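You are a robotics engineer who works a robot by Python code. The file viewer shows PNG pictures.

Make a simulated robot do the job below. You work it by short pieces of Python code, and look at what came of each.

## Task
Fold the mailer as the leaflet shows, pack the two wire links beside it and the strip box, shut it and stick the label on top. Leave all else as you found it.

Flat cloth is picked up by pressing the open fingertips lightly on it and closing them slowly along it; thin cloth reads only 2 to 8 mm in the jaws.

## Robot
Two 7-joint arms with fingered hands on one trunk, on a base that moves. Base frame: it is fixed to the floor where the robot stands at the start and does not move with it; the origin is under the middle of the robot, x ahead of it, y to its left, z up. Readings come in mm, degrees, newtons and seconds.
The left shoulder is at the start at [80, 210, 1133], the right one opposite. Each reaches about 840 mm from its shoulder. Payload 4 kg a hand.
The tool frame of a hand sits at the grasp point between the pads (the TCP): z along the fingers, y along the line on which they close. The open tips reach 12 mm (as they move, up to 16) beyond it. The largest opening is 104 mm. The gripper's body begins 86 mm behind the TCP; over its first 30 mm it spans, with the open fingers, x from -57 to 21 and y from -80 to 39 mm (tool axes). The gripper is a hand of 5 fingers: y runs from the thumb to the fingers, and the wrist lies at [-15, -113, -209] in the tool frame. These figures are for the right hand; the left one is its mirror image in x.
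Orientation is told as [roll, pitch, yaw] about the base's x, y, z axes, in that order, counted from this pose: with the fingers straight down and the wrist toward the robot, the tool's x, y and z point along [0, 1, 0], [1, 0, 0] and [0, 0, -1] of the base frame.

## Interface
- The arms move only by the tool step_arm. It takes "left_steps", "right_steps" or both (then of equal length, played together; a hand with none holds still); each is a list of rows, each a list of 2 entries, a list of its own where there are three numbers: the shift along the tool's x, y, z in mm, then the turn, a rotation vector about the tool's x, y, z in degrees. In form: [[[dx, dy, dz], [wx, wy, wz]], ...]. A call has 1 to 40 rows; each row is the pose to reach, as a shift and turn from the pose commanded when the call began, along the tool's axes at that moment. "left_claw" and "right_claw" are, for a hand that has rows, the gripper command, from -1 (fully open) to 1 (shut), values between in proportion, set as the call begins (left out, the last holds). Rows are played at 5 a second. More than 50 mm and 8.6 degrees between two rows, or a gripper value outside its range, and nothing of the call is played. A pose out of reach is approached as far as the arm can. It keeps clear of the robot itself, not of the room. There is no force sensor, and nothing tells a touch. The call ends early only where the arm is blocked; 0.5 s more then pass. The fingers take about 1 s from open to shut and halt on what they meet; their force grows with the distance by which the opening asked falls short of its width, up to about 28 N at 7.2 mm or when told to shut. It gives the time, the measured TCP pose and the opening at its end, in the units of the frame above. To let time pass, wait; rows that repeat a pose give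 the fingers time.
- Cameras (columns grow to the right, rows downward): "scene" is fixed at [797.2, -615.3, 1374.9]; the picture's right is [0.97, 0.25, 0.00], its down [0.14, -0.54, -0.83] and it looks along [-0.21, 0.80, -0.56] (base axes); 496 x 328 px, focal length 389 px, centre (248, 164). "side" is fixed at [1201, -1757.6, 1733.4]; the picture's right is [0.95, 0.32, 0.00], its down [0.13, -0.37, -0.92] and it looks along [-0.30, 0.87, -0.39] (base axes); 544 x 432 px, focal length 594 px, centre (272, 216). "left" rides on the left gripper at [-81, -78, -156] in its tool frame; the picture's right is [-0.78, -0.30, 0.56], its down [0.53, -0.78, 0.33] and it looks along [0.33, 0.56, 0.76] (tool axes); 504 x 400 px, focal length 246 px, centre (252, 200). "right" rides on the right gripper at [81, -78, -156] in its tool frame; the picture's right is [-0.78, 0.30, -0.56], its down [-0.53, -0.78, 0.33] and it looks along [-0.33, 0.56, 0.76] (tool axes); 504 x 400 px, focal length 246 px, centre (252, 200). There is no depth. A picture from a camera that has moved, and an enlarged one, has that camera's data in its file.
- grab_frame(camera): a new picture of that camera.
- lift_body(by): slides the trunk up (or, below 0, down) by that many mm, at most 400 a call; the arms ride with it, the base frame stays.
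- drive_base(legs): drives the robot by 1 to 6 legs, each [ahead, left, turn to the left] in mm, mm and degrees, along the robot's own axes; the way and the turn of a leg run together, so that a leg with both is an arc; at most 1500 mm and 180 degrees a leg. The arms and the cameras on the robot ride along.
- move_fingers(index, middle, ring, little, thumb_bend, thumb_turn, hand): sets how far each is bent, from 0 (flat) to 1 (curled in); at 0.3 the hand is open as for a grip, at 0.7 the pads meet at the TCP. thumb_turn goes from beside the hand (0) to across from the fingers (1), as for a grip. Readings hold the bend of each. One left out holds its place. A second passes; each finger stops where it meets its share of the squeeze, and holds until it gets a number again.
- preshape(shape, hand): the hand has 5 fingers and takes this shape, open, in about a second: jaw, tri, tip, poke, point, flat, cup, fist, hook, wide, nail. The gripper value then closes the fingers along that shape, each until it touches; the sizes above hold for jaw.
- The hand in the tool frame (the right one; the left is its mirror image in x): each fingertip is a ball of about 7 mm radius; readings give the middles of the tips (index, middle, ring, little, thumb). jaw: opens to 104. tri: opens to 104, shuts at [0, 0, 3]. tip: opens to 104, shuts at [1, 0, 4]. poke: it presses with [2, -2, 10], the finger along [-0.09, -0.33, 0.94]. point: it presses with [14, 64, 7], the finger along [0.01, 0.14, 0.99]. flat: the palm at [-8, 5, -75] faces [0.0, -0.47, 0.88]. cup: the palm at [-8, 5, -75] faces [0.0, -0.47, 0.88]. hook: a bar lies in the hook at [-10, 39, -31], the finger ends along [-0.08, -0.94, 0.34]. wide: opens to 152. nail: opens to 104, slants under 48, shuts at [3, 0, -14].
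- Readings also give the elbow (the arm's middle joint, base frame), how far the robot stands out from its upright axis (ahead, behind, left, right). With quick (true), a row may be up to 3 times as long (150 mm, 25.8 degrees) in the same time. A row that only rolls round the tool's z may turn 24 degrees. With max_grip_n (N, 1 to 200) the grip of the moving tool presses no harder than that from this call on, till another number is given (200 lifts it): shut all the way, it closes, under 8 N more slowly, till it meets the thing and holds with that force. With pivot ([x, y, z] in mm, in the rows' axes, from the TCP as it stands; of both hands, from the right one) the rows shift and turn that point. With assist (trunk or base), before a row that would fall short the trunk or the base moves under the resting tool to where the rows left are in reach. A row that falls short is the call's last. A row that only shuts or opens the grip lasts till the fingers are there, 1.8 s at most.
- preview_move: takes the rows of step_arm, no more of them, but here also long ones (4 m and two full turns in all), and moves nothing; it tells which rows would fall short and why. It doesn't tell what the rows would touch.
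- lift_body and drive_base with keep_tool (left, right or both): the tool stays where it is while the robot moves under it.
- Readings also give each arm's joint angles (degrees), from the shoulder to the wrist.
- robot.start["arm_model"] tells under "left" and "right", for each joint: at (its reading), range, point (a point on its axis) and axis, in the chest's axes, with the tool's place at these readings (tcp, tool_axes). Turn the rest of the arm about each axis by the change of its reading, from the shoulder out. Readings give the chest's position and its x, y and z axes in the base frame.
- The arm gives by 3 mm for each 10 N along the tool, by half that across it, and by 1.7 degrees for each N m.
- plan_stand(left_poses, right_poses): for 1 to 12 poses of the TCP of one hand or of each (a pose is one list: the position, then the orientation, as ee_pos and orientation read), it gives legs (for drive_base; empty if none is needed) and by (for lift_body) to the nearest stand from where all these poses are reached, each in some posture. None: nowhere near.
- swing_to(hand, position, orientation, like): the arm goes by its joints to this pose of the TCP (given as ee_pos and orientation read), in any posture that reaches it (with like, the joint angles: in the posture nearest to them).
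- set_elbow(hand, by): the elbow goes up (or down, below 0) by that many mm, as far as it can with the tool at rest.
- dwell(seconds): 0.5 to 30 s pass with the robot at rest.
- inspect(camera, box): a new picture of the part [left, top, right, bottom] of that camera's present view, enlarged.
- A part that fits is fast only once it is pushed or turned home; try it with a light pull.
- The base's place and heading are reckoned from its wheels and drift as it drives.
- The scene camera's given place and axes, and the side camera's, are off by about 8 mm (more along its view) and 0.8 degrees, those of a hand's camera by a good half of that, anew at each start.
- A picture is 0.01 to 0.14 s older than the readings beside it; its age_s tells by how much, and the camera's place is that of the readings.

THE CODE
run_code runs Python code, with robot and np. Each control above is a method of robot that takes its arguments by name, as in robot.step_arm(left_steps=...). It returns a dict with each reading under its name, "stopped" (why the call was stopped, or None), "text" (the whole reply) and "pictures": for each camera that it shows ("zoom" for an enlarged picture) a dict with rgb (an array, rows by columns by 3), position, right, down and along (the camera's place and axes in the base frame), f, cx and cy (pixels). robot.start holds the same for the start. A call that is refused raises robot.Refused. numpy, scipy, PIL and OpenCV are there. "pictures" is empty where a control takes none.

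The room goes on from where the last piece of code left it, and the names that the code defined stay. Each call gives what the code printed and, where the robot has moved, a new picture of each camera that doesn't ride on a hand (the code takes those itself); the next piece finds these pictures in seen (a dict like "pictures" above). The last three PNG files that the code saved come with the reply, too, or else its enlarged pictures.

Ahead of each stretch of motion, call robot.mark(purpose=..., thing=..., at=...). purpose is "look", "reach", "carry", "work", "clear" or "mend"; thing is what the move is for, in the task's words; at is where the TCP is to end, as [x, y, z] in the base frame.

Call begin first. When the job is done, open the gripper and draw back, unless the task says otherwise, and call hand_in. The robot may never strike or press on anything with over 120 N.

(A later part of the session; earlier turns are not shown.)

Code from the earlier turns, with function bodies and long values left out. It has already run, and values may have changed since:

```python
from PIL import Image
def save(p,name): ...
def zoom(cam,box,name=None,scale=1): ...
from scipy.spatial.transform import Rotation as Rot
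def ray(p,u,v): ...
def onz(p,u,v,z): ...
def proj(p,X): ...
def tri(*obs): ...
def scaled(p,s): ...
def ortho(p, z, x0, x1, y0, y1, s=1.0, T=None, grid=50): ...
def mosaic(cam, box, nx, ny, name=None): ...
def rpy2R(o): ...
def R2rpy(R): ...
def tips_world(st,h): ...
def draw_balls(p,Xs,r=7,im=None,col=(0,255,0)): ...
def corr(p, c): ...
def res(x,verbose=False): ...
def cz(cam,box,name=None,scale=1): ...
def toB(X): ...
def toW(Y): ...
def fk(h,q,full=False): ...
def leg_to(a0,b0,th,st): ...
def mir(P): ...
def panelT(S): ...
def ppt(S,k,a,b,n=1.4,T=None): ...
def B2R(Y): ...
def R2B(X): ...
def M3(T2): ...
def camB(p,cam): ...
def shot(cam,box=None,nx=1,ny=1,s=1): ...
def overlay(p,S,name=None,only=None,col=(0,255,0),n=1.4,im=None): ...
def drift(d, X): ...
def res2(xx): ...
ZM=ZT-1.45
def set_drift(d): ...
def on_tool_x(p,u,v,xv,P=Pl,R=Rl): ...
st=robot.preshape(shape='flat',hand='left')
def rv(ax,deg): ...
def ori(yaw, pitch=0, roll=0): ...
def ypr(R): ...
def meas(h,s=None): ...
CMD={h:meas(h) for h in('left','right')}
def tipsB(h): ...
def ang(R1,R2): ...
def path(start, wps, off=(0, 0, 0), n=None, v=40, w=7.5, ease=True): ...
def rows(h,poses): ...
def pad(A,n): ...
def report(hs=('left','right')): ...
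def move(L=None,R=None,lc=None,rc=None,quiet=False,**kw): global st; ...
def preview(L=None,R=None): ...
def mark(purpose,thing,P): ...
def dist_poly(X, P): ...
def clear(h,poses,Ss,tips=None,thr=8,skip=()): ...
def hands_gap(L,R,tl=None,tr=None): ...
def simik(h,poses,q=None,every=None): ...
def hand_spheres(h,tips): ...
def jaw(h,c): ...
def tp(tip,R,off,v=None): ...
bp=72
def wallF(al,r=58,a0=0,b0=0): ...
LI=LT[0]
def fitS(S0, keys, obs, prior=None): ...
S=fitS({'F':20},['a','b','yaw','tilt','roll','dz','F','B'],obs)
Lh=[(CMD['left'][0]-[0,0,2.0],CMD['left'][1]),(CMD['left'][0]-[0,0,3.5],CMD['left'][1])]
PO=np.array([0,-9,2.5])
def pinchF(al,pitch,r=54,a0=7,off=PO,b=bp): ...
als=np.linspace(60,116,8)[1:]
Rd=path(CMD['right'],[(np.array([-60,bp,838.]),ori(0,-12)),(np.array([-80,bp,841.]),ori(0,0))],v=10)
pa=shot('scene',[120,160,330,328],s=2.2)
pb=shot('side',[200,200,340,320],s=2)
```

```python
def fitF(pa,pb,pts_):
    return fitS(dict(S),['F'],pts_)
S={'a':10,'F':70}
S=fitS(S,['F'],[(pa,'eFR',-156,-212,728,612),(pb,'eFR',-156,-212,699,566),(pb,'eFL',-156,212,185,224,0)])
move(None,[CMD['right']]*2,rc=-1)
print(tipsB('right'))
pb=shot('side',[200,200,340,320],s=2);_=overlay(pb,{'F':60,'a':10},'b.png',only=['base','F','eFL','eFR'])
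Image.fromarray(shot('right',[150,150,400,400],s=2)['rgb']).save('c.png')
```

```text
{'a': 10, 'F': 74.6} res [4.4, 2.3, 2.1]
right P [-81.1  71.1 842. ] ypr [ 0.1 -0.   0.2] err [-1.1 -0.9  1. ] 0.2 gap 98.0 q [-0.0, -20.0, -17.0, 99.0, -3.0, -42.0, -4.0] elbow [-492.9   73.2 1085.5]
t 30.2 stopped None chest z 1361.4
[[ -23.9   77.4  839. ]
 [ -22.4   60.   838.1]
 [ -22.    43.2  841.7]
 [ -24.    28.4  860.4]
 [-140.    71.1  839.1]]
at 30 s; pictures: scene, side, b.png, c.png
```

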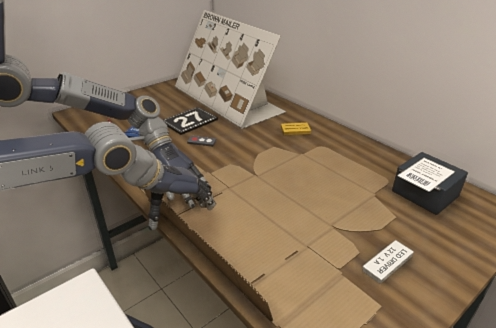

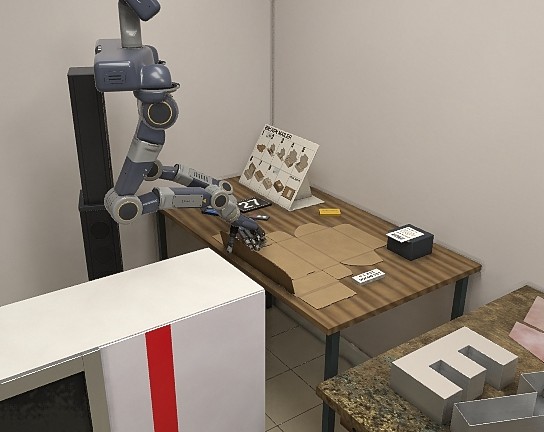

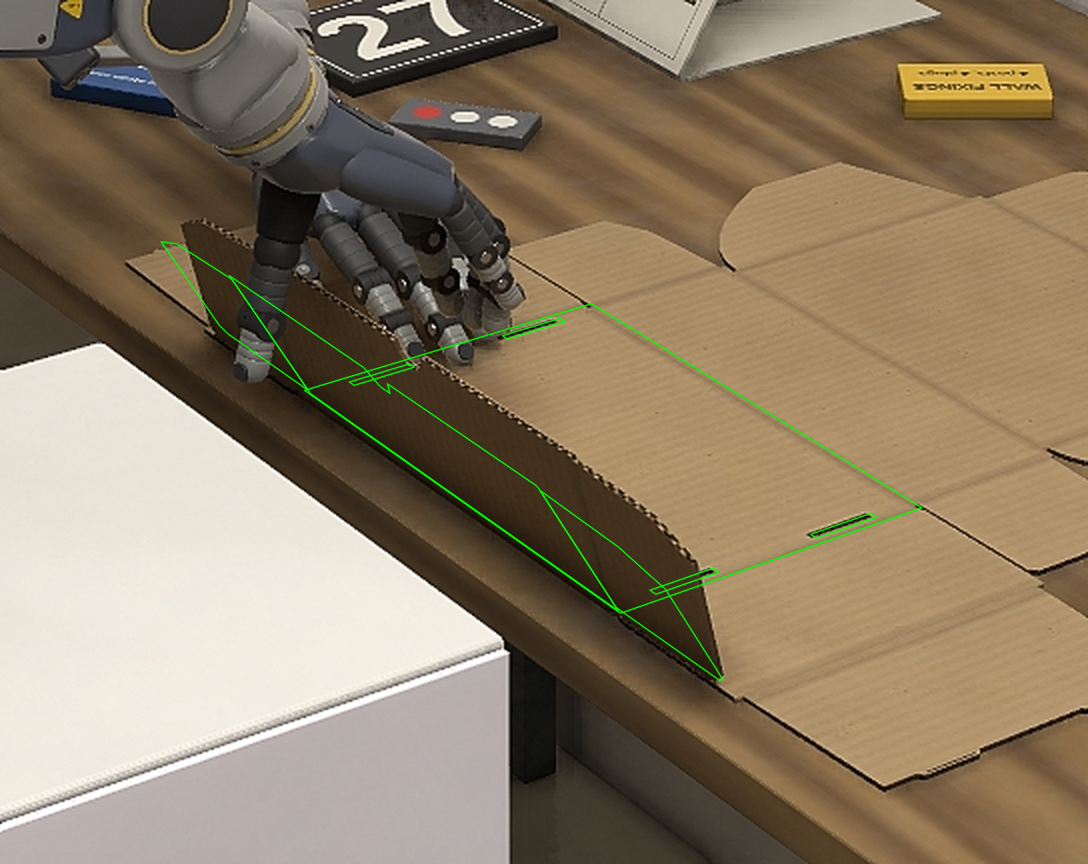

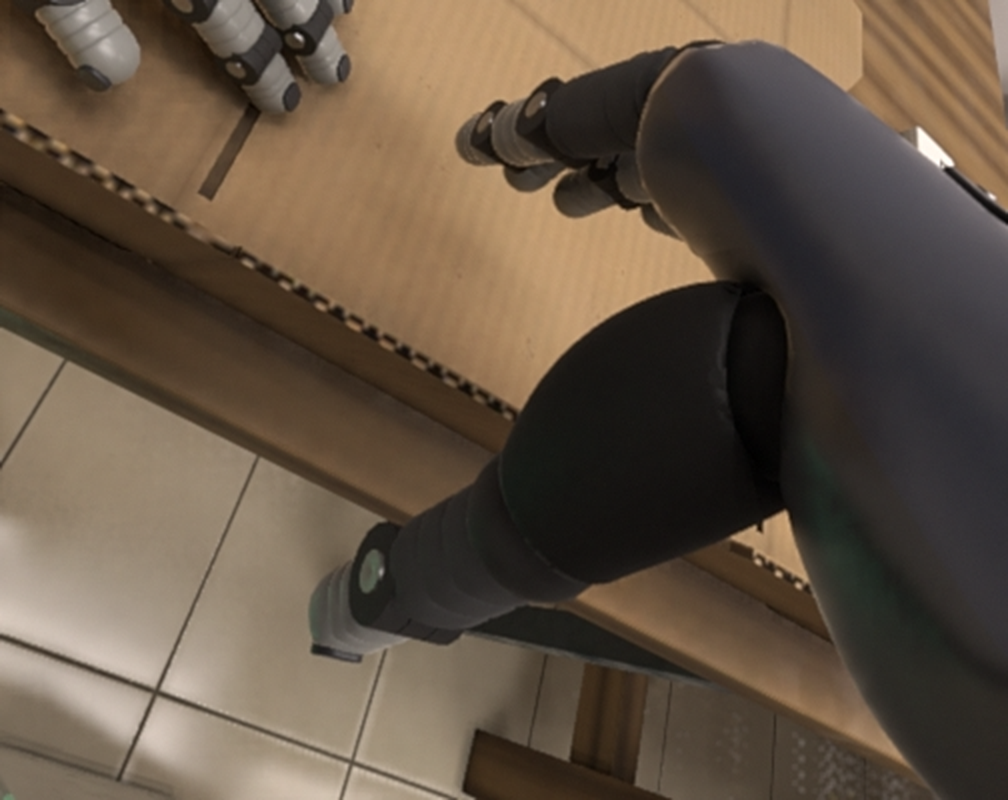

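```python
PO=np.array([0,-1,3.])
Rg=path(CMD['right'],[pinchF(75,13,r=56,a0=10,off=PO)],n=3)
P,R=CMD['left']
Ll=path(CMD['left'],[(P+[8,2,14],R),(P+[44,6,14],R),(P+[52,8,2.5],R)],v=14)
als=np.linspace(75,135,9)[1:]
Rd=[pinchF(al,p,r=56,a0=10,off=PO) for al,p in zip(als,np.linspace(13,-39,9)[1:])]
clear('left',[Ll[-1]]*8,[{'F':al,'a':10} for al in als],thr=12);clear('right',Rd,[{'F':al,'a':10} for al in als],tips=jaw('right',1),thr=10);hands_gap([Ll[-1]],Rd,tr=jaw('right',1));preview(None,Rd)
mark('work','mailer front wall',Rd[-1][0])
move(Ll,Rg,rc=1,quiet=True);print(st['right_fingertips'],st['right_finger_gap'])
PO=(np.array(st['right_fingertips'])[[0,1]].mean(0)+np.array(st['right_fingertips'])[4])/2*[0,1,1];print(PO)
Rd=[pinchF(al,p,r=56,a0=10,off=PO) for al,p in zip(als,np.linspace(13,-39,9)[1:])]
move(None,Rd);report(['left']);print(tipsB('right'))
pa=shot('scene',[120,160,330,328],s=2.2);_=overlay(pa,{'F':135,'a':10},'a.png',only=['base','F','eFL','eFR']);pb=shot('side',[200,200,340,320],s=2);_=overlay(pb,{'F':135,'a':10},'b.png',only=['base','F','eFL','eFR'])
```

```text
left near: {'base': (-7.0, 'middle_tip', 0), 'eBL': (-0.3, 'little_tip', 7), 'oL': (-5.9, 'index_tip', 0), 'table': (-5.3, 'middle_tip', 7)}
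right near: {'F': (-2.0, 'thumb_tip', 0)}
hands (65.4, 'index_tip', 'index', 7)
every row is in reach
right fingertips at the last pose, as now bent (base frame): [[557.0, 13.0, 785.0], [571.0, 4.0, 783.0], [587.0, -4.0, 786.0], [605.0, -4.0, 802.0], [510.0, -63.0, 859.0]]
[[5.5, 55.6, 3.4], [-11.7, 26.9, 3.9], [-28.4, 29.9, 0.3], [-42.2, 30.6, -12.2], [-0.2, -29.6, 2.6]] 59.5
[-0.   5.8  3.1]
right P [-40.6  74.1 827.8] ypr [  0.4 -39.2  -0.3] err [-1.1  2.1  0.7] 0.6 gap 11.8 q [-6.0, 21.0, -26.0, 64.0, 9.0, -86.0, 9.0] elbow [-294.5   11.2 1075.1]
t 34.5 stopped None chest z 1361.6
left P [ 43.8 225.3 747.5] ypr [-89.8  11.4   0.1] err [ 1.6 -0.4  3.7] 1.4 gap 0.2 q [8.0, 9.0, 2.0, 52.0, 55.0, -63.0, -107.0] elbow [-210.   424.7 1061.9]
t 34.5 stopped None chest z 1361.6
[[-21.7  79.6 802.5]
 [-38.   62.6 821.2]
 [-22.8  46.6 811.3]
 [-10.8  32.  820.6]
 [-45.7  74.3 833.4]]
at 35 s; pictures: scene, side, a.png, b.png
```

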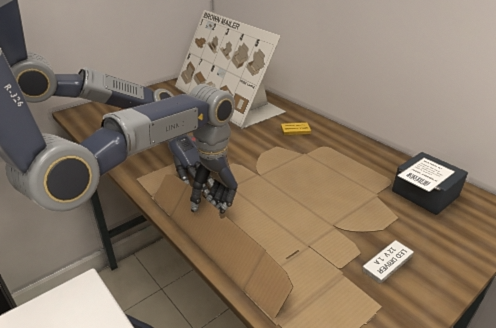

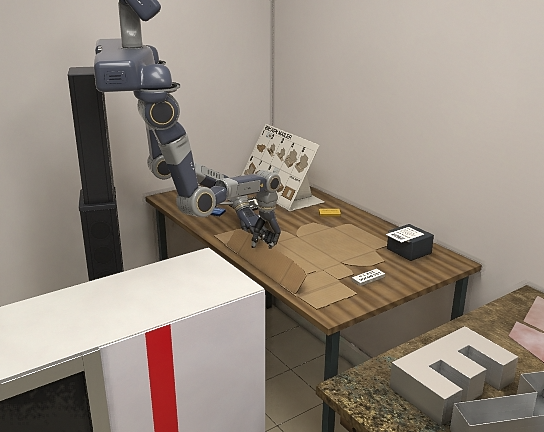

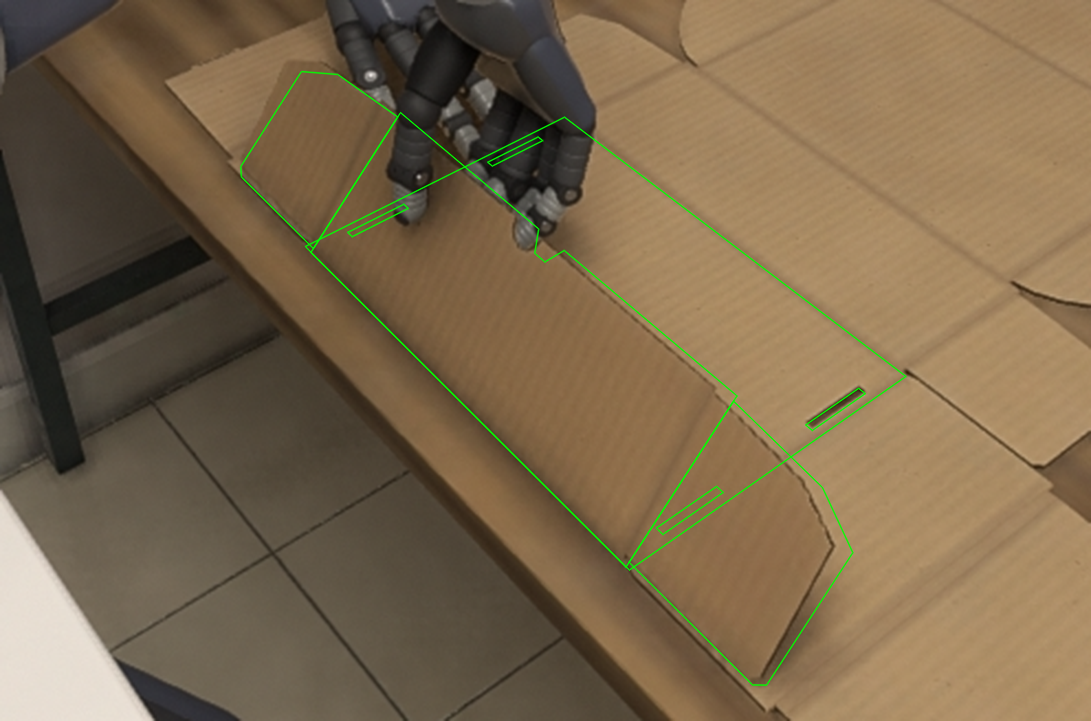

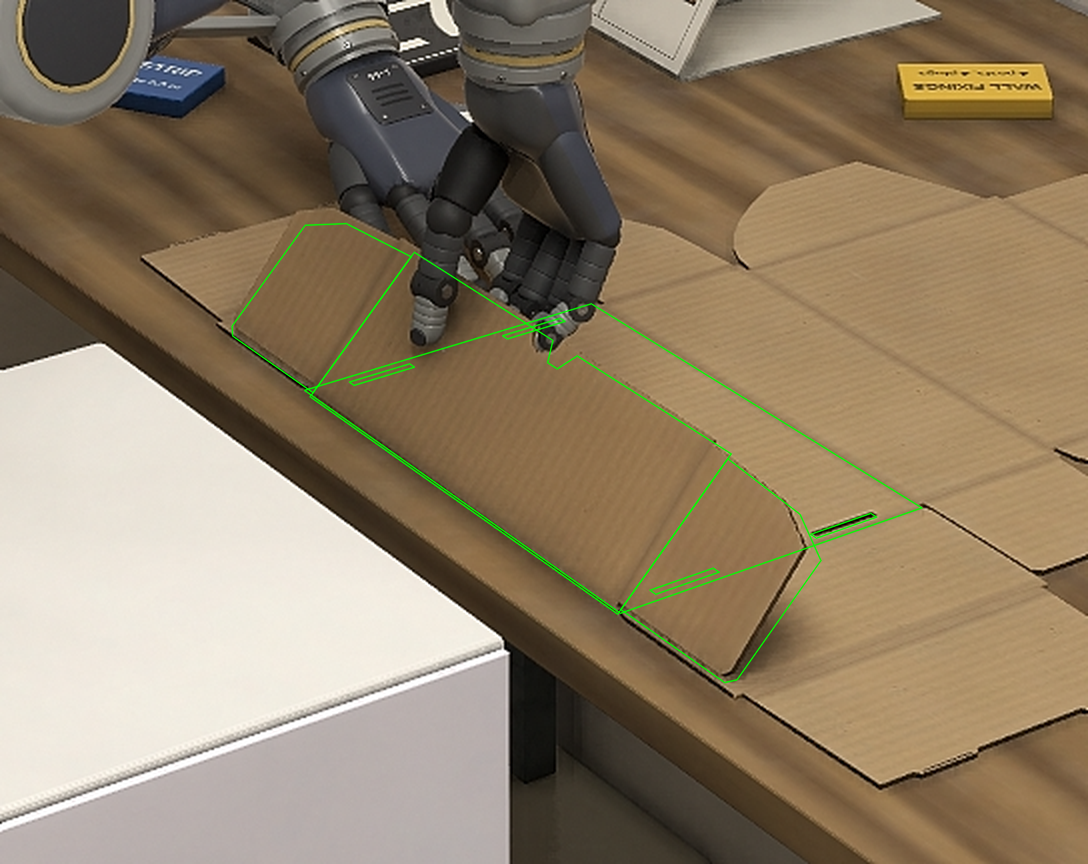

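```python
obs=[(pa,'base',28,-126.4,808,425),(pa,'base',63.5,-126.4,863,388),(pb,'base',28,-126.4,812,534),(pb,'base',63.5,-126.4,874,514),(pa,'iL',-81,312,165,82),(pb,'iL',-81,312,142,259),(pb,'iR',-80.4,-312.5,879,781),(pb,'wL',308.3,200,857,162),
(pa,'eFR',-156,-212,832,545,-1.45),(pb,'eFR',-156,-212,804,547,-1.45),(pb,'eFL',-156,212,297,211,-1.45),(pa,'eFL',-156,212,289,62,-1.45)]
S=fitS({'F':123,'a':12},['a','b','yaw','F'],obs)
print(st['right_fingertips'],st['right_bend'])
Image.fromarray(shot('right',[150,120,420,400],s=2)['rgb']).save('c.png')
```

```text
{'F': 127.4, 'a': 12.7, 'b': 2.2, 'yaw': -0.6} res [1.2, 1.3, 1.5, 0.9, 0.1, 2.7, 2.8, 1.3, 3.0, 1.9, 2.0, 2.0]
[[5.5, 30.7, 7.6], [-11.5, 6.2, 3.6], [-27.5, 24.2, 1.8], [-42.3, 27.6, -12.9], [0.2, -7.5, -1.1]] [0.5, 0.71, 0.57, 0.57, 0.64, 1.0]
at 35 s; pictures: c.png
```

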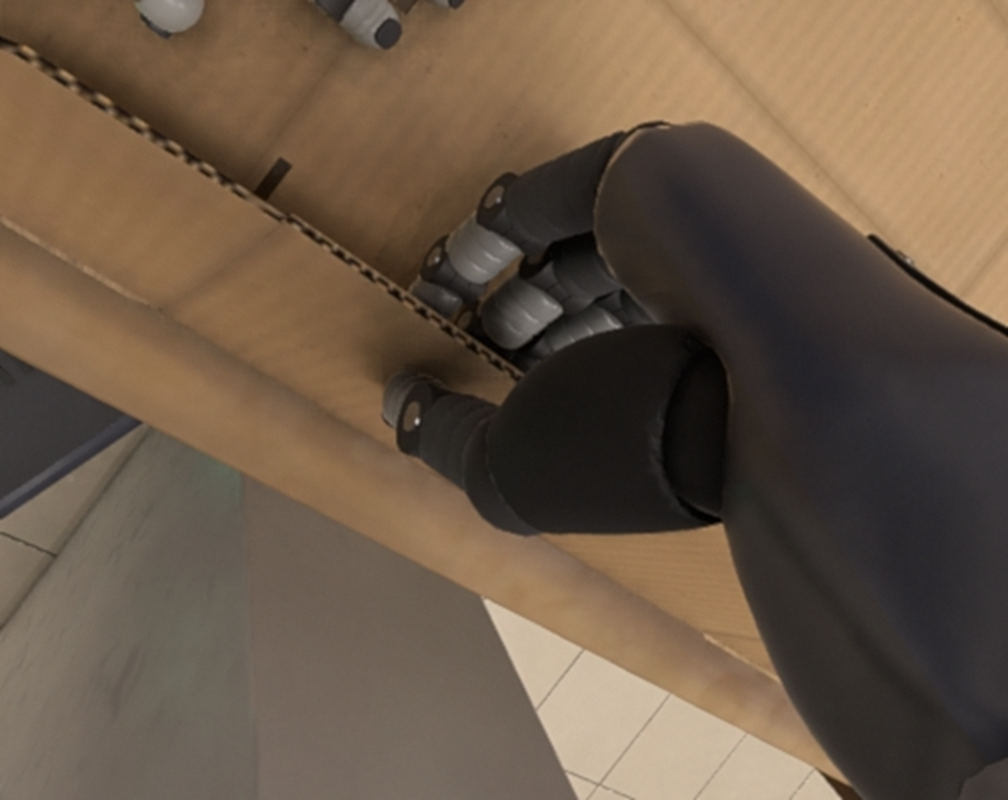

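```python
PO=np.array([0,-1,2.])
P,R=CMD['right'];pp=P+R@PO;print(pp,np.hypot(pp[0]+74,pp[2]-ZM),np.degrees(np.arctan2(pp[2]-ZM,-(pp[0]+74))))
Rd=[pinchF(132,-41,r=57,a0=13,off=PO),pinchF(137,-43,r=57,a0=13,off=PO)]
move(None,Rd,rc=1);print(tipsB('right'),st['right_fingertips'])
pa=shot('scene',[120,160,330,328],s=2.2);_=overlay(pa,{**S,'F':135},'a.png',only=['base','F','eFL','eFR'])
Rd=[pinchF(al,p,r=57,a0=13,off=PO) for al,p in zip(np.linspace(137,90,7)[1:],np.linspace(-43,0,7)[1:])]
move(None,Rd);print(tipsB('right'),st['right_fingertips'])
pb=shot('side',[200,200,340,320],s=2);_=overlay(pb,{**S,'F':90},'b.png',only=['base','F','eFL','eFR'])
```

```text
[-41.5  72.  826.2] 55.32173832678643 125.98034163207817
right P [-30.4  73.6 823.9] ypr [  0.2 -43.1   0.4] err [-0.7  1.6  2.8] 0.4 gap 4.8 q [-8.0, 26.0, -25.0, 56.0, 12.0, -86.0, 9.0] elbow [-266.7    6.1 1085.5]
t 35.8 stopped None chest z 1361.7
[[-18.6  78.  808.8]
 [-31.2  63.3 815.1]
 [-22.   46.  815.1]
 [-12.3  32.3 823.2]
 [-35.5  74.1 826.2]] [[4.3, 19.0, 3.0], [-10.4, 5.4, 6.9], [-27.7, 12.0, 0.6], [-41.4, 13.4, -12.0], [0.5, -5.3, 1.8]]
right P [-71.9  75.4 841.7] ypr [0.8 0.4 0. ] err [0.6 3.4 1.3] 0.9 gap 3.0 q [2.0, -18.0, -19.0, 97.0, -3.0, -43.0, -5.0] elbow [-487.3   72.4 1083.5]
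t 37.3 stopped None chest z 1360.6
[[-54.9  80.4 839.8]
 [-63.8  62.9 835. ]
 [-62.6  47.3 842.1]
 [-60.5  33.7 853.9]
 [-74.7  76.2 839.5]] [[4.8, 17.1, 2.0], [-12.6, 7.9, 6.8], [-28.2, 9.0, -0.3], [-41.9, 11.0, -12.1], [0.8, -2.8, 2.2]]
at 37 s; pictures: scene, side, a.png, b.png
```

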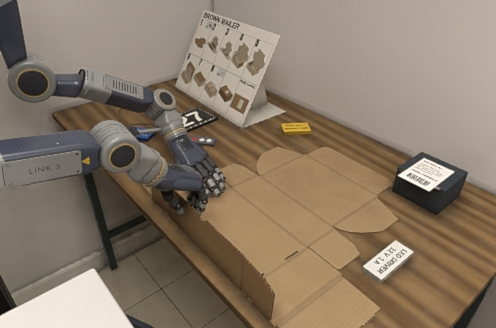

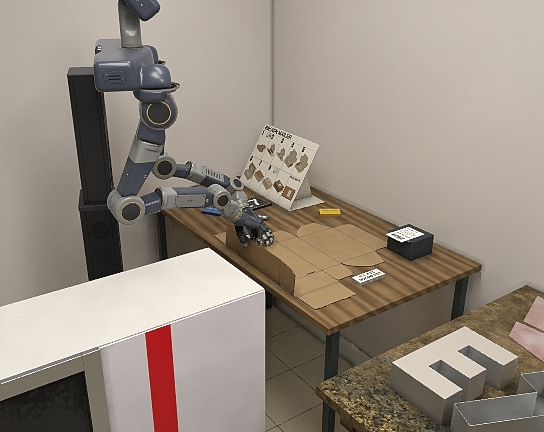

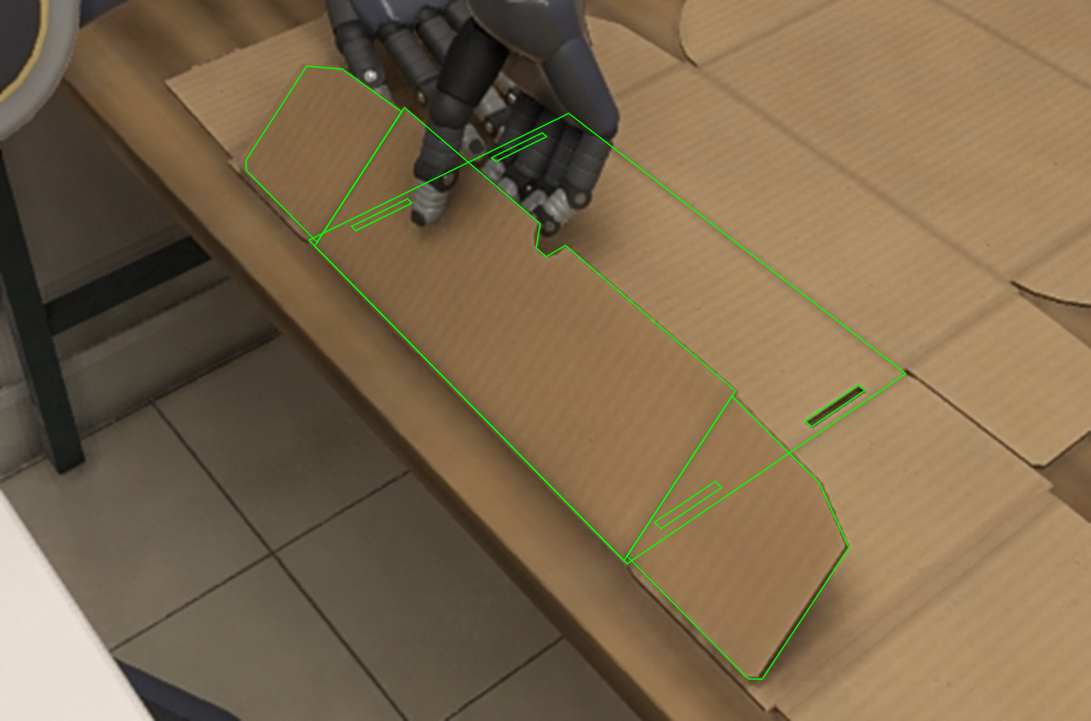

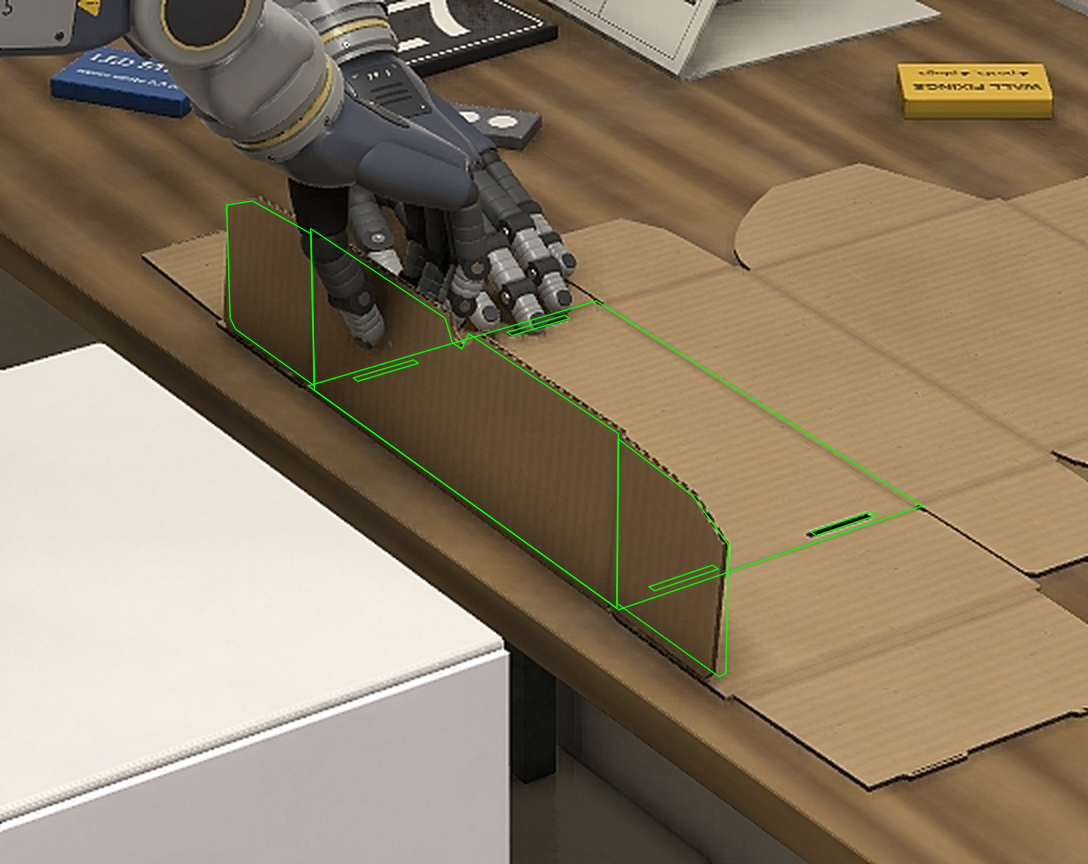

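```python
print(st['right_bend'])
mark('work','mailer front wall',CMD['right'][0])
st=robot.move_fingers(hand='right',index=0.8,middle=0.72,ring=0.72,thumb_bend=0.75)
report();print(tipsB('right'),st['right_fingertips'],st['right_bend'])
pb=shot('side',[200,200,340,320],s=2);_=overlay(pb,{**S,'F':90},'b.png',only=['base','F','eFL','eFR'])
Image.fromarray(shot('right',[150,120,420,400],s=2)['rgb']).save('c.png')
```

```text
[0.64, 0.67, 0.69, 0.69, 0.7, 1.0]
left P [ 43.6 225.6 747.2] ypr [-89.9  11.2   0. ] err [ 1.4 -0.1  3.4] 1.2 gap 0.2 q [8.0, 9.0, 2.0, 52.0, 55.0, -63.0, -107.0] elbow [-207.2  425.2 1063. ]
right P [-74.   73.4 841.4] ypr [ 0.4 -0.2  0.2] err [-1.5  1.4  1. ] 0.5 gap 0.0 q [2.0, -18.0, -19.0, 97.0, -3.0, -43.0, -5.0] elbow [-484.5   75.7 1082.6]
t 38.6 stopped None chest z 1360.6
[[-73.4  78.5 845.6]
 [-64.7  62.8 837.4]
 [-74.   44.1 845.4]
 [-62.9  29.5 854.6]
 [-86.2  73.2 839.7]] [[5.1, 0.7, -4.2], [-10.7, 9.3, 3.9], [-29.3, -0.1, -4.1], [-43.9, 10.8, -13.4], [-0.1, -12.1, 1.7]] [0.74, 0.69, 0.73, 0.7, 0.65, 1.0]
at 39 s; pictures: scene, side, b.png, c.png
```

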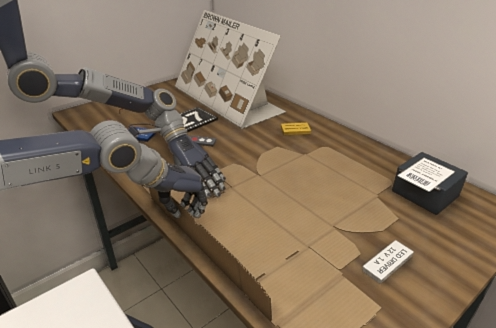

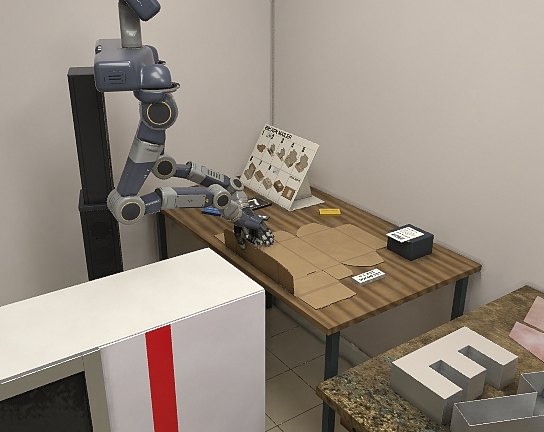

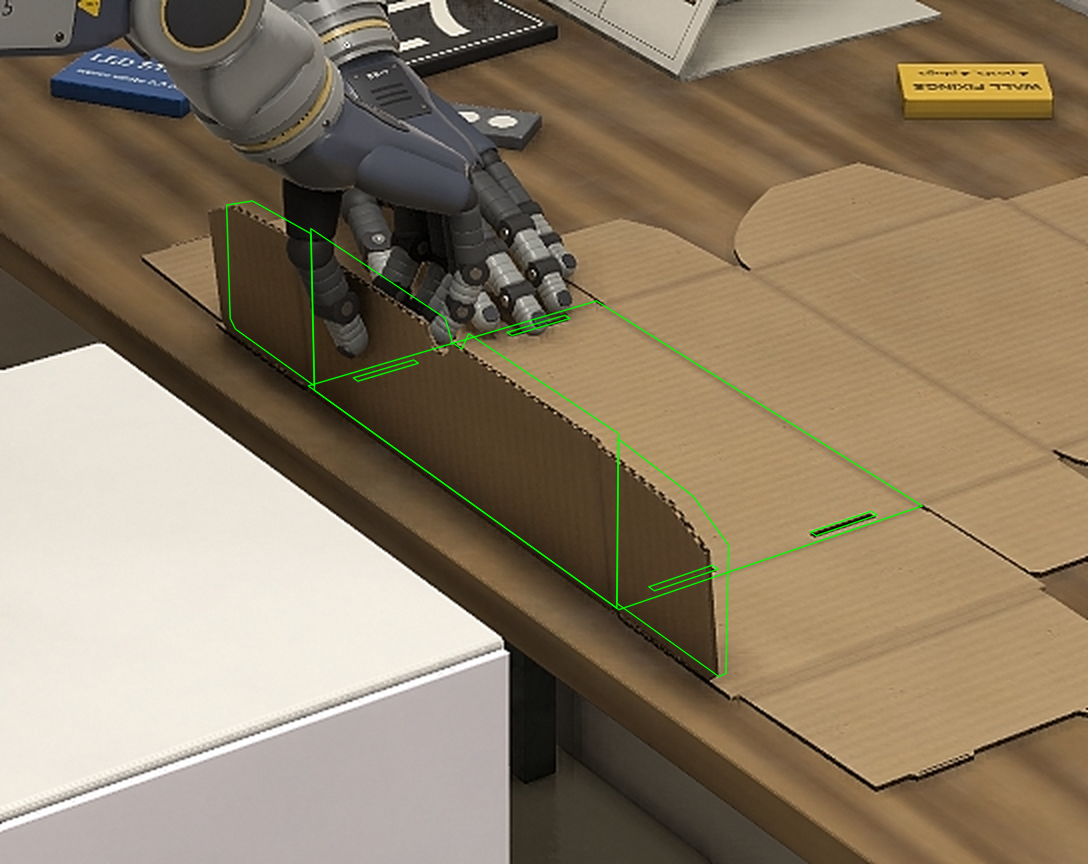

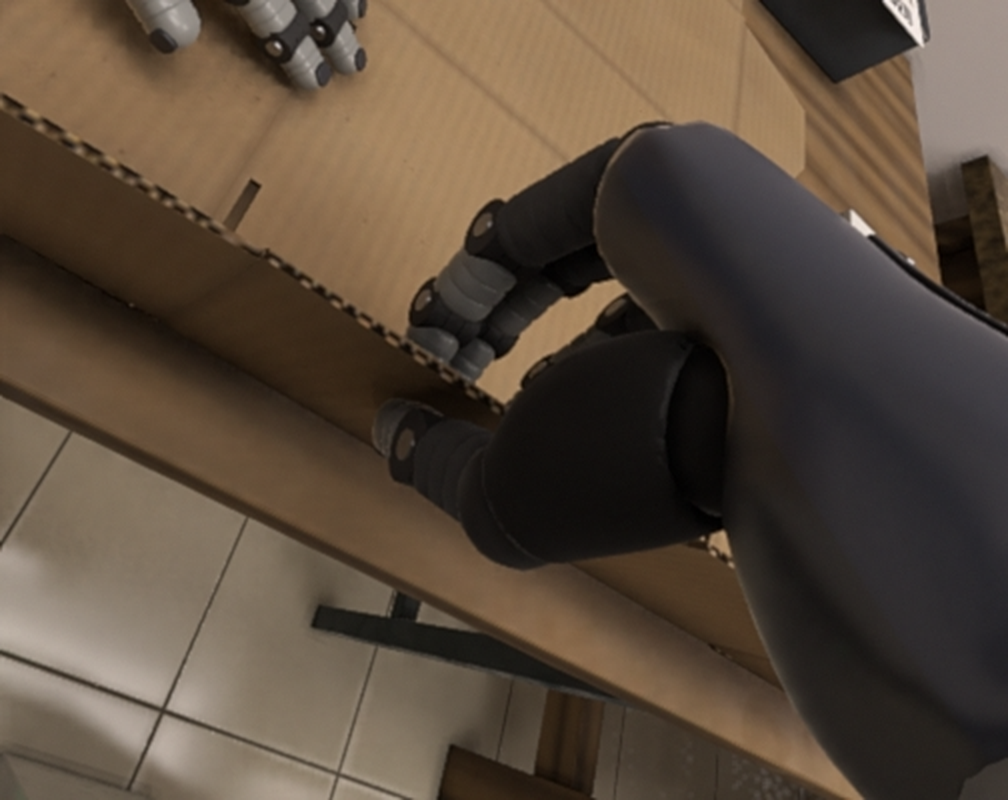

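```python
RL1=ori(-88,17)
Ll=path(CMD['left'],[(CMD['left'][0]+[2,8,22],CMD['left'][1],12),tp([85,260,840],ori(-89,14),LI),tp([108,335,830],RL1,LI)],off=LI,v=22)
P,R=CMD['right'];dr=np.array([-64,88,0.])
Rr=[CMD['right']]*2+path(CMD['right'],[(P+dr*0.08,R,6),(P+dr*0.92,R,16),(P+dr,R,6)])
Ll=pad(Ll,len(Rr));Rr=pad(Rr,len(Ll))
Ss=[{'F':90,'a':8+p[0][0]-P[0],'b':2+p[0][1]-P[1]} for p in Rr]
clear('left',Ll,Ss,thr=15);hands_gap(Ll,Rr)
mark('carry','mailer',Rr[-1][0])
move(Ll,Rr);print(tipsB('right'))
S={'F':90,'a':-58,'b':90}
pa=shot('scene',[70,110,400,328],s=2.5);_=overlay(pa,S,'a.png');pb=shot('side',[170,180,400,320],s=2);_=overlay(pb,S,'b.png')
```

```text
left near: {'base': (3.9, 'middle_tip', 0), 'eBL': (10.1, 'little_tip', 0), 'oL': (6.4, 'ring_tip', 0), 'table': (6.8, 'middle_tip', 0)}
hands (102.9, 'index_tip', 'index', 1)
left P [118.9 419.2 778.6] ypr [-88.2  17.1   0.1] err [ 2.1 -1.   0.4] 0.3 gap 0.2 q [39.0, 30.0, 12.0, 28.0, 40.0, -88.0, -130.0] elbow [-108.7  472.2 1088.6]
right P [-136.9  161.1  840.8] ypr [ 0.1 -0.1  0. ] err [-0.4  1.1  0.4] 0.1 gap 0.4 q [7.0, -33.0, -34.0, 101.0, -27.0, -36.0, 13.0] elbow [-543.8  109.6 1119.5]
t 41.9 stopped None chest z 1362.1
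[[-137.3  165.8  845. ]
 [-127.6  150.4  836.9]
 [-132.2  134.2  843.3]
 [-125.1  117.7  852. ]
 [-150.1  161.5  839.4]]
at 42 s; pictures: scene, side, a.png, b.png
```

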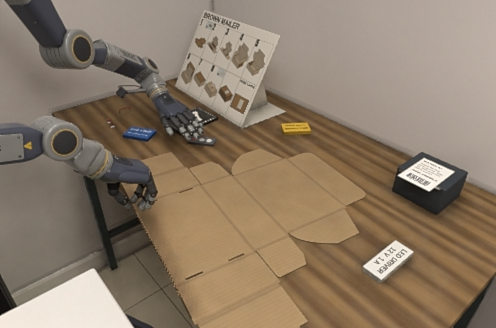

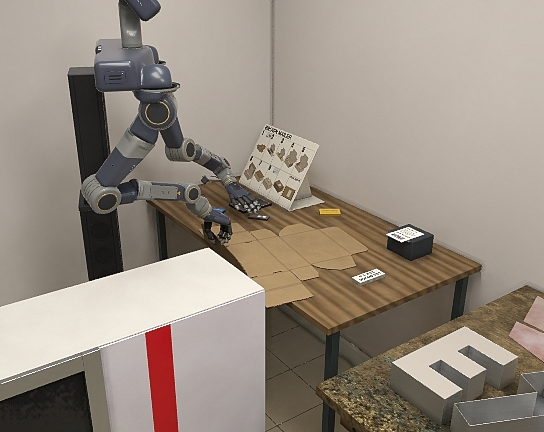

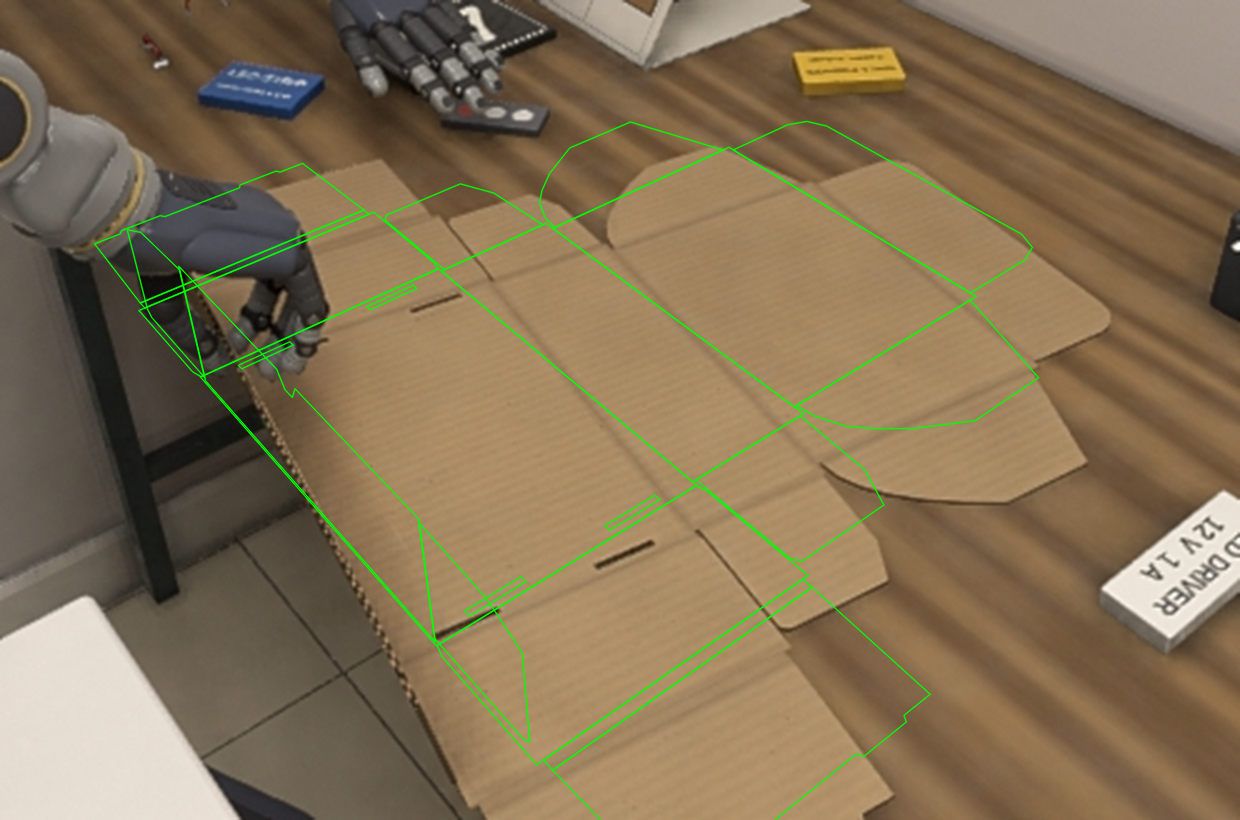

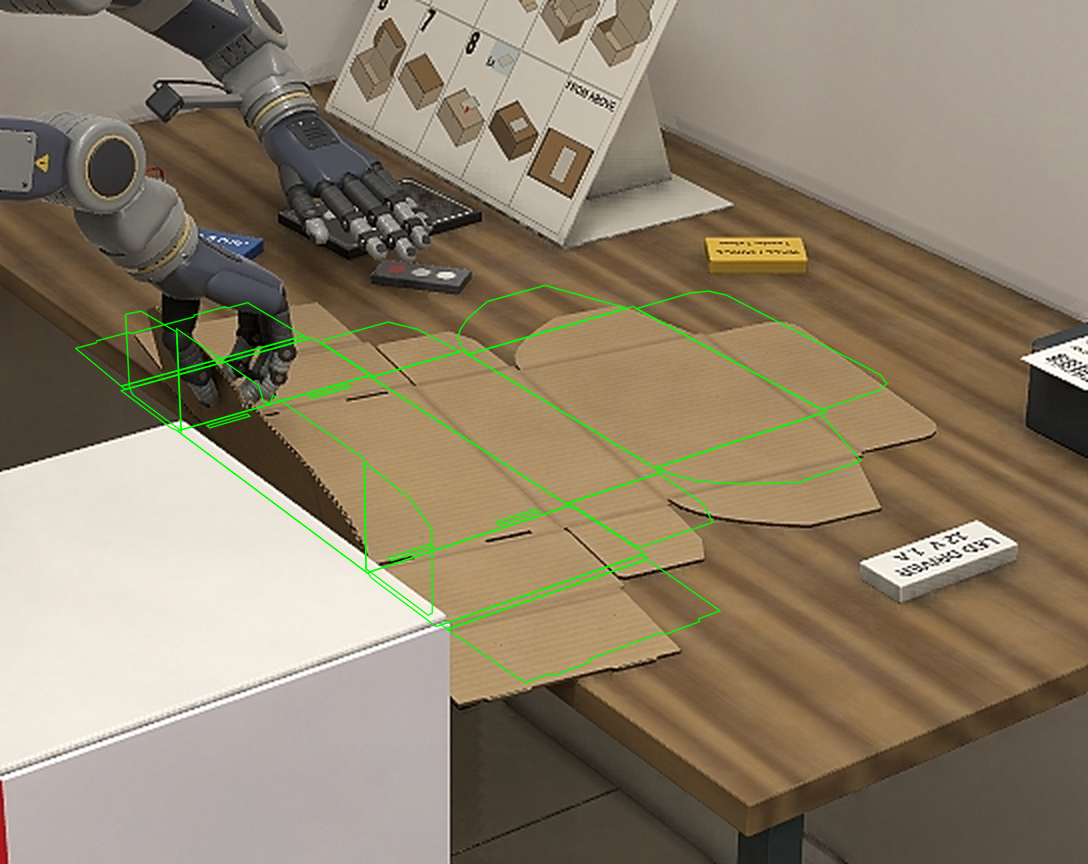

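```python
obs=[(pa,'base',28,-126.4,596,566),(pa,'base',63.5,-126.4,653,542),(pa,'base',28,126.4,411,311),(pa,'base',63.5,126.4,461,296),(pb,'base',28,-126.4,486,541),(pb,'base',63.5,-126.4,531,533),(pb,'base',28,126.4,347,399),(pb,'base',63.5,126.4,387,393),
(pa,'wR',308.3,-200.4,1086,461),(pb,'wR',308.3,-200.4,881,508),(pa,'iL',80.6,313,381,158),(pb,'iL',80.6,313,316,302),(pa,'iR',80.3,-313,893,795),(pb,'iR',80.3,-313,680,649),(pa,'eFR',-156,-212,416,703,0)]
S=fitS({'F':80,'a':-55,'b':60,'yaw':-10},['a','b','yaw','F','tilt','dz'],obs)
print(st['right_fingertips'],st['right_bend'])
```

```text
{'F': 77.0, 'a': -59.5, 'b': 74.7, 'yaw': -9.4, 'tilt': -0.4, 'dz': 1.2} res [1.0, 0.9, 0.1, 1.7, 0.4, 1.7, 1.4, 1.4, 1.8, 0.6, 0.4, 1.4, 2.0, 0.5, 7.6]
[[4.7, -0.4, -4.2], [-10.7, 9.3, 3.9], [-26.9, 4.6, -2.5], [-43.4, 11.7, -11.2], [0.4, -13.2, 1.4]] [0.74, 0.69, 0.72, 0.69, 0.62, 1.0]
at 42 s; pictures: none, as the robot has not moved
```

```python
PO=np.array([2,-6.5,-1.5])
P,R=CMD['right'];pp=P+R@PO
Rr=path(CMD['right'],[tp(pp+[-11,0,0],ori(10.5,0),PO)],off=PO,n=4)
mark('carry','mailer',Rr[-1][0])
move(None,Rr);print(tipsB('right'))
S={'F':77,'a':-58,'b':88}
pa=shot('scene',[70,110,400,328],s=2.5);_=overlay(pa,S,'a.png');pb=shot('side',[170,180,400,320],s=2);_=overlay(pb,S,'b.png')
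```

```text
right P [-148.   162.   840.6] ypr [10.5 -0.2  0.2] err [-0.7  0.8  0.2] 0.3 gap 1.2 q [-5.0, -31.0, -26.0, 102.0, -14.0, -37.0, 0.0] elbow [-547.2   74.  1113.7]
t 43.1 stopped None chest z 1362.1
[[-148.1  167.5  844.6]
 [-136.9  153.2  836.6]
 [-138.6  136.4  843. ]
 [-128.6  121.5  851.6]
 [-161.6  160.   839.9]]
at 43 s; pictures: scene, side, a.png, b.png
```

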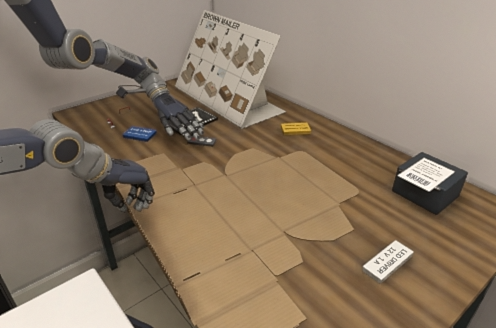

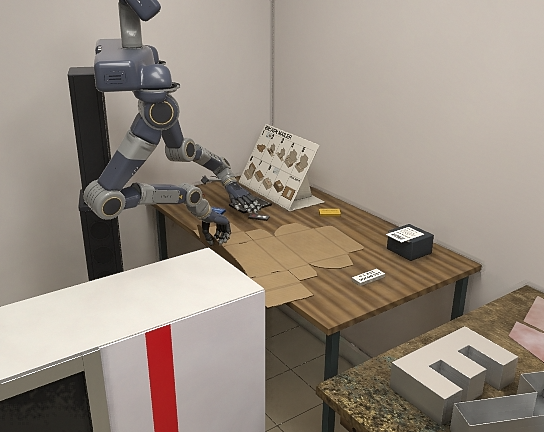

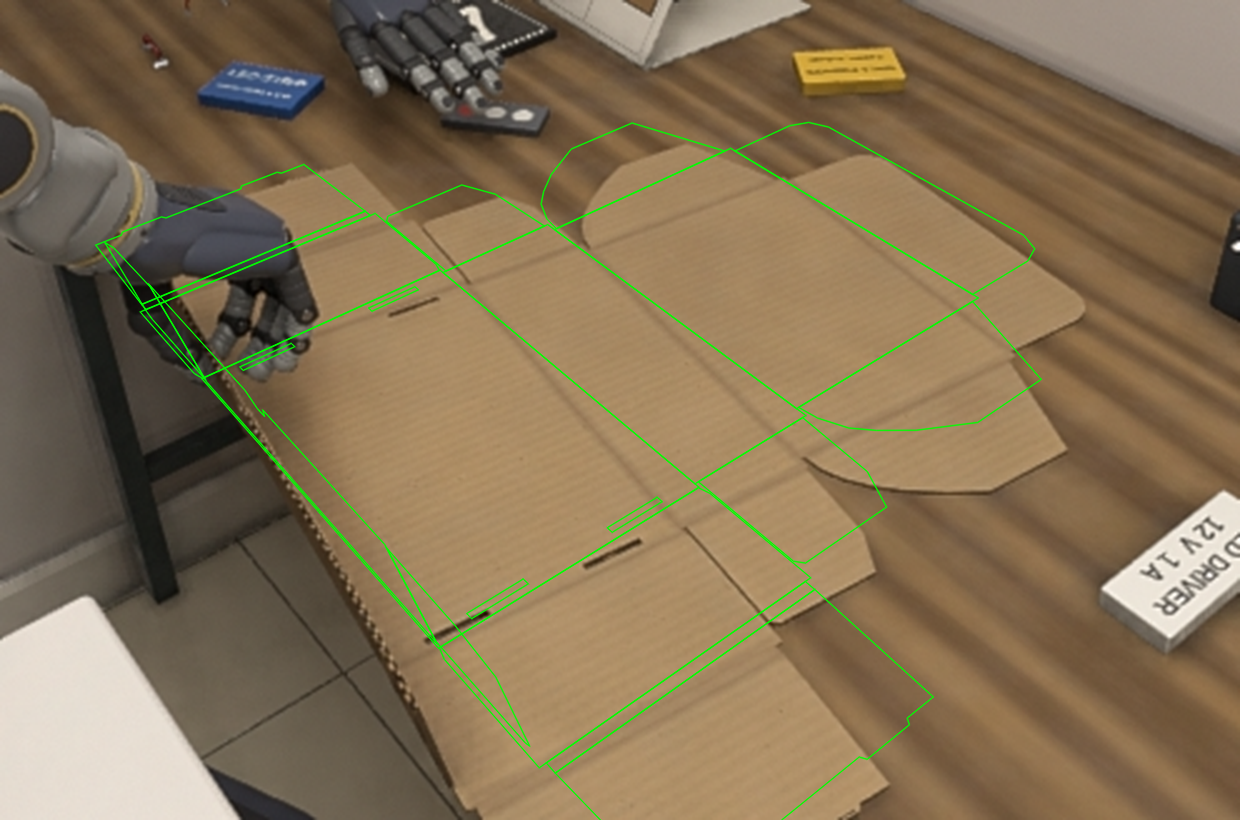

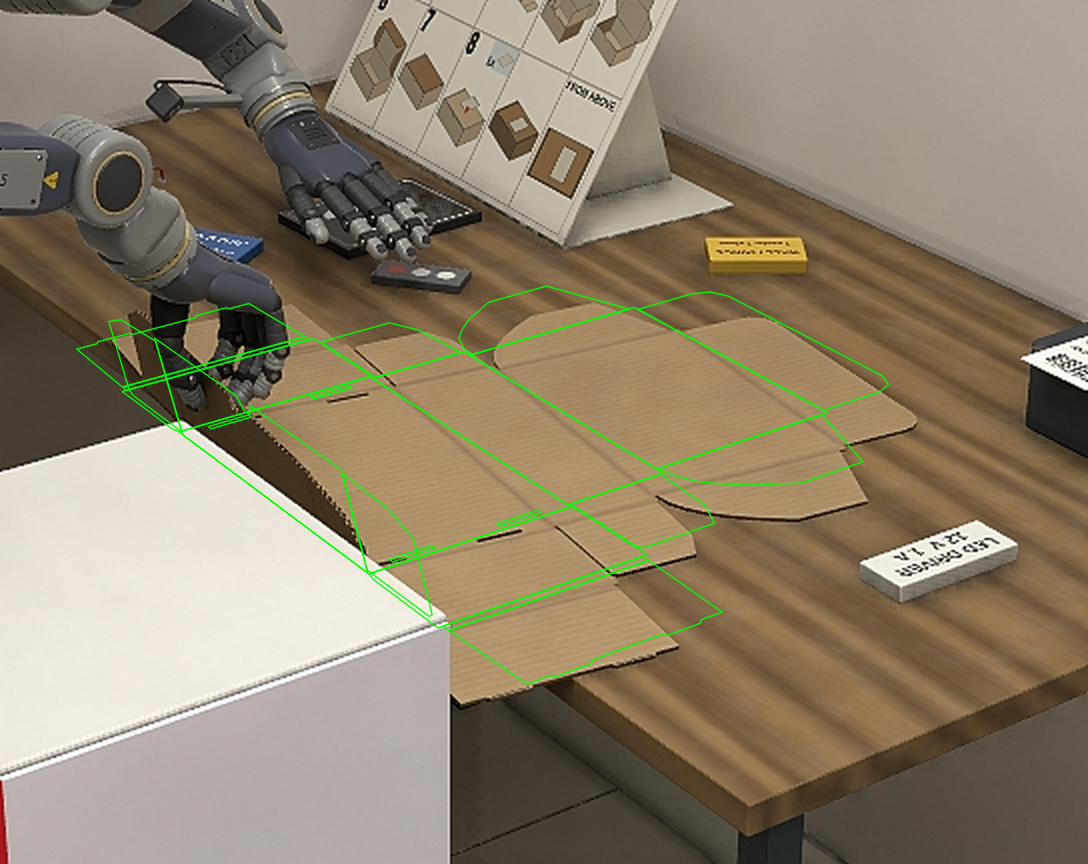

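```python
obs=[(pa,'base',28,-126.4,585,566),(pa,'base',63.5,-126.4,640,541),(pa,'base',28,126.4,389,316),(pa,'base',63.5,126.4,438,298),(pb,'base',28,-126.4,477,541),(pb,'base',63.5,-126.4,521,532),(pb,'base',28,126.4,328,402),(pb,'base',63.5,126.4,368,395),
(pa,'wR',308.3,-200.4,1067,450),(pb,'wR',308.3,-200.4,867,501),(pa,'iL',80.6,313,352,164),(pa,'iR',80.3,-313,889,784),(pb,'iR',80.3,-313,678,646),(pa,'eFR',-156,-212,416,706,0)]
S=fitS({'F':80,'a':-55,'b':60,'yaw':-10},['a','b','yaw','F','tilt','dz'],obs)
S={k:S[k] for k in('a','b','yaw','F')}
EDGE=np.array([-110,0,780.])
def tilt_pose(pose,tau):
    Q=rv([0,-1,0],tau);return (EDGE+Q@(pose[0]-EDGE),Q@pose[1])
def tiltS(S,tau):
    R,t=panelT(S)['base'];t,R=tilt_pose((t,R),tau);e=Rot.from_matrix(R).as_euler('xyz',degrees=True)
    return {**S,'a':t[0],'b':t[1],'dz':t[2]-ZM,'roll':e[0],'tilt':-e[1],'yaw':e[2]}
Rr=[tilt_pose(CMD['right'],t) for t in (2,6,10,14,16.5)]
St=tiltS(S,16.5);print(St,[ppt(St,'lid',a,b,-1.45) for a,b in((178,115),(215,181),(308,200))])
clear('right',Rr[-1:],St,thr=20);o=simik('right',Rr,every=10)
mark('work','mailer',Rr[-1][0])
move(None,Rr);print(tipsB('right'))
pa=shot('scene',[70,80,400,328],s=2.5);_=overlay(pa,St,'a.png');pb=shot('side',[170,170,400,320],s=2);_=overlay(pb,St,'b.png');pc=shot('left',s=2.2);_=overlay(pc,St,'c.png')
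```

```text
{'F': 78.3, 'a': -68.6, 'b': 78.4, 'yaw': -7.4, 'tilt': -0.4, 'dz': 0.8} res [1.6, 1.3, 0.4, 0.5, 0.3, 1.6, 0.6, 1.8, 1.5, 1.0, 1.3, 1.7, 0.5, 7.3]
{'a': np.float64(-70.71593712493927), 'b': np.float64(78.4), 'yaw': np.float64(-7.714072457772011), 'F': 78.3, 'dz': np.float64(11.69863235583307), 'roll': np.float64(2.1848313338454672), 'tilt': np.float64(16.358696244318274)} [array([113.1, 169.5, 846.1]), array([156.5, 230.2, 858.9]), array([247.3, 237.1, 885.8])]
right near: {'F': (-5.7, 'thumb_tip', 0)}
right 0 q [-5.0, -32.0, -25.0, 101.0, -14.0, -33.0, 0.0] elb [-552.6   77.7 1119.1] wr [-265.4  125.8 1044.4] e 0.0
right 4 q [-3.0, -41.0, -21.0, 94.0, -20.0, -3.0, 1.0] elb [-584.4   94.7 1148.7] wr [-326.6  125.8  997.1] e 0.0
right P [-164.1  161.7  828.5] ypr [10.  16.2 -2.7] err [-1.2  0.5  1.1] 0.3 gap 0.8 q [-3.0, -42.0, -21.0, 95.0, -20.0, -2.0, 0.0] elbow [-588.1   94.2 1151.8]
t 44.5 stopped None chest z 1359.9
[[-165.3  167.2  832.3]
 [-152.4  152.9  827.9]
 [-155.8  136.1  833.4]
 [-150.3  121.8  844.9]
 [-177.   159.7  824. ]]
at 44 s; pictures: scene, side, a.png, b.png, c.png
```

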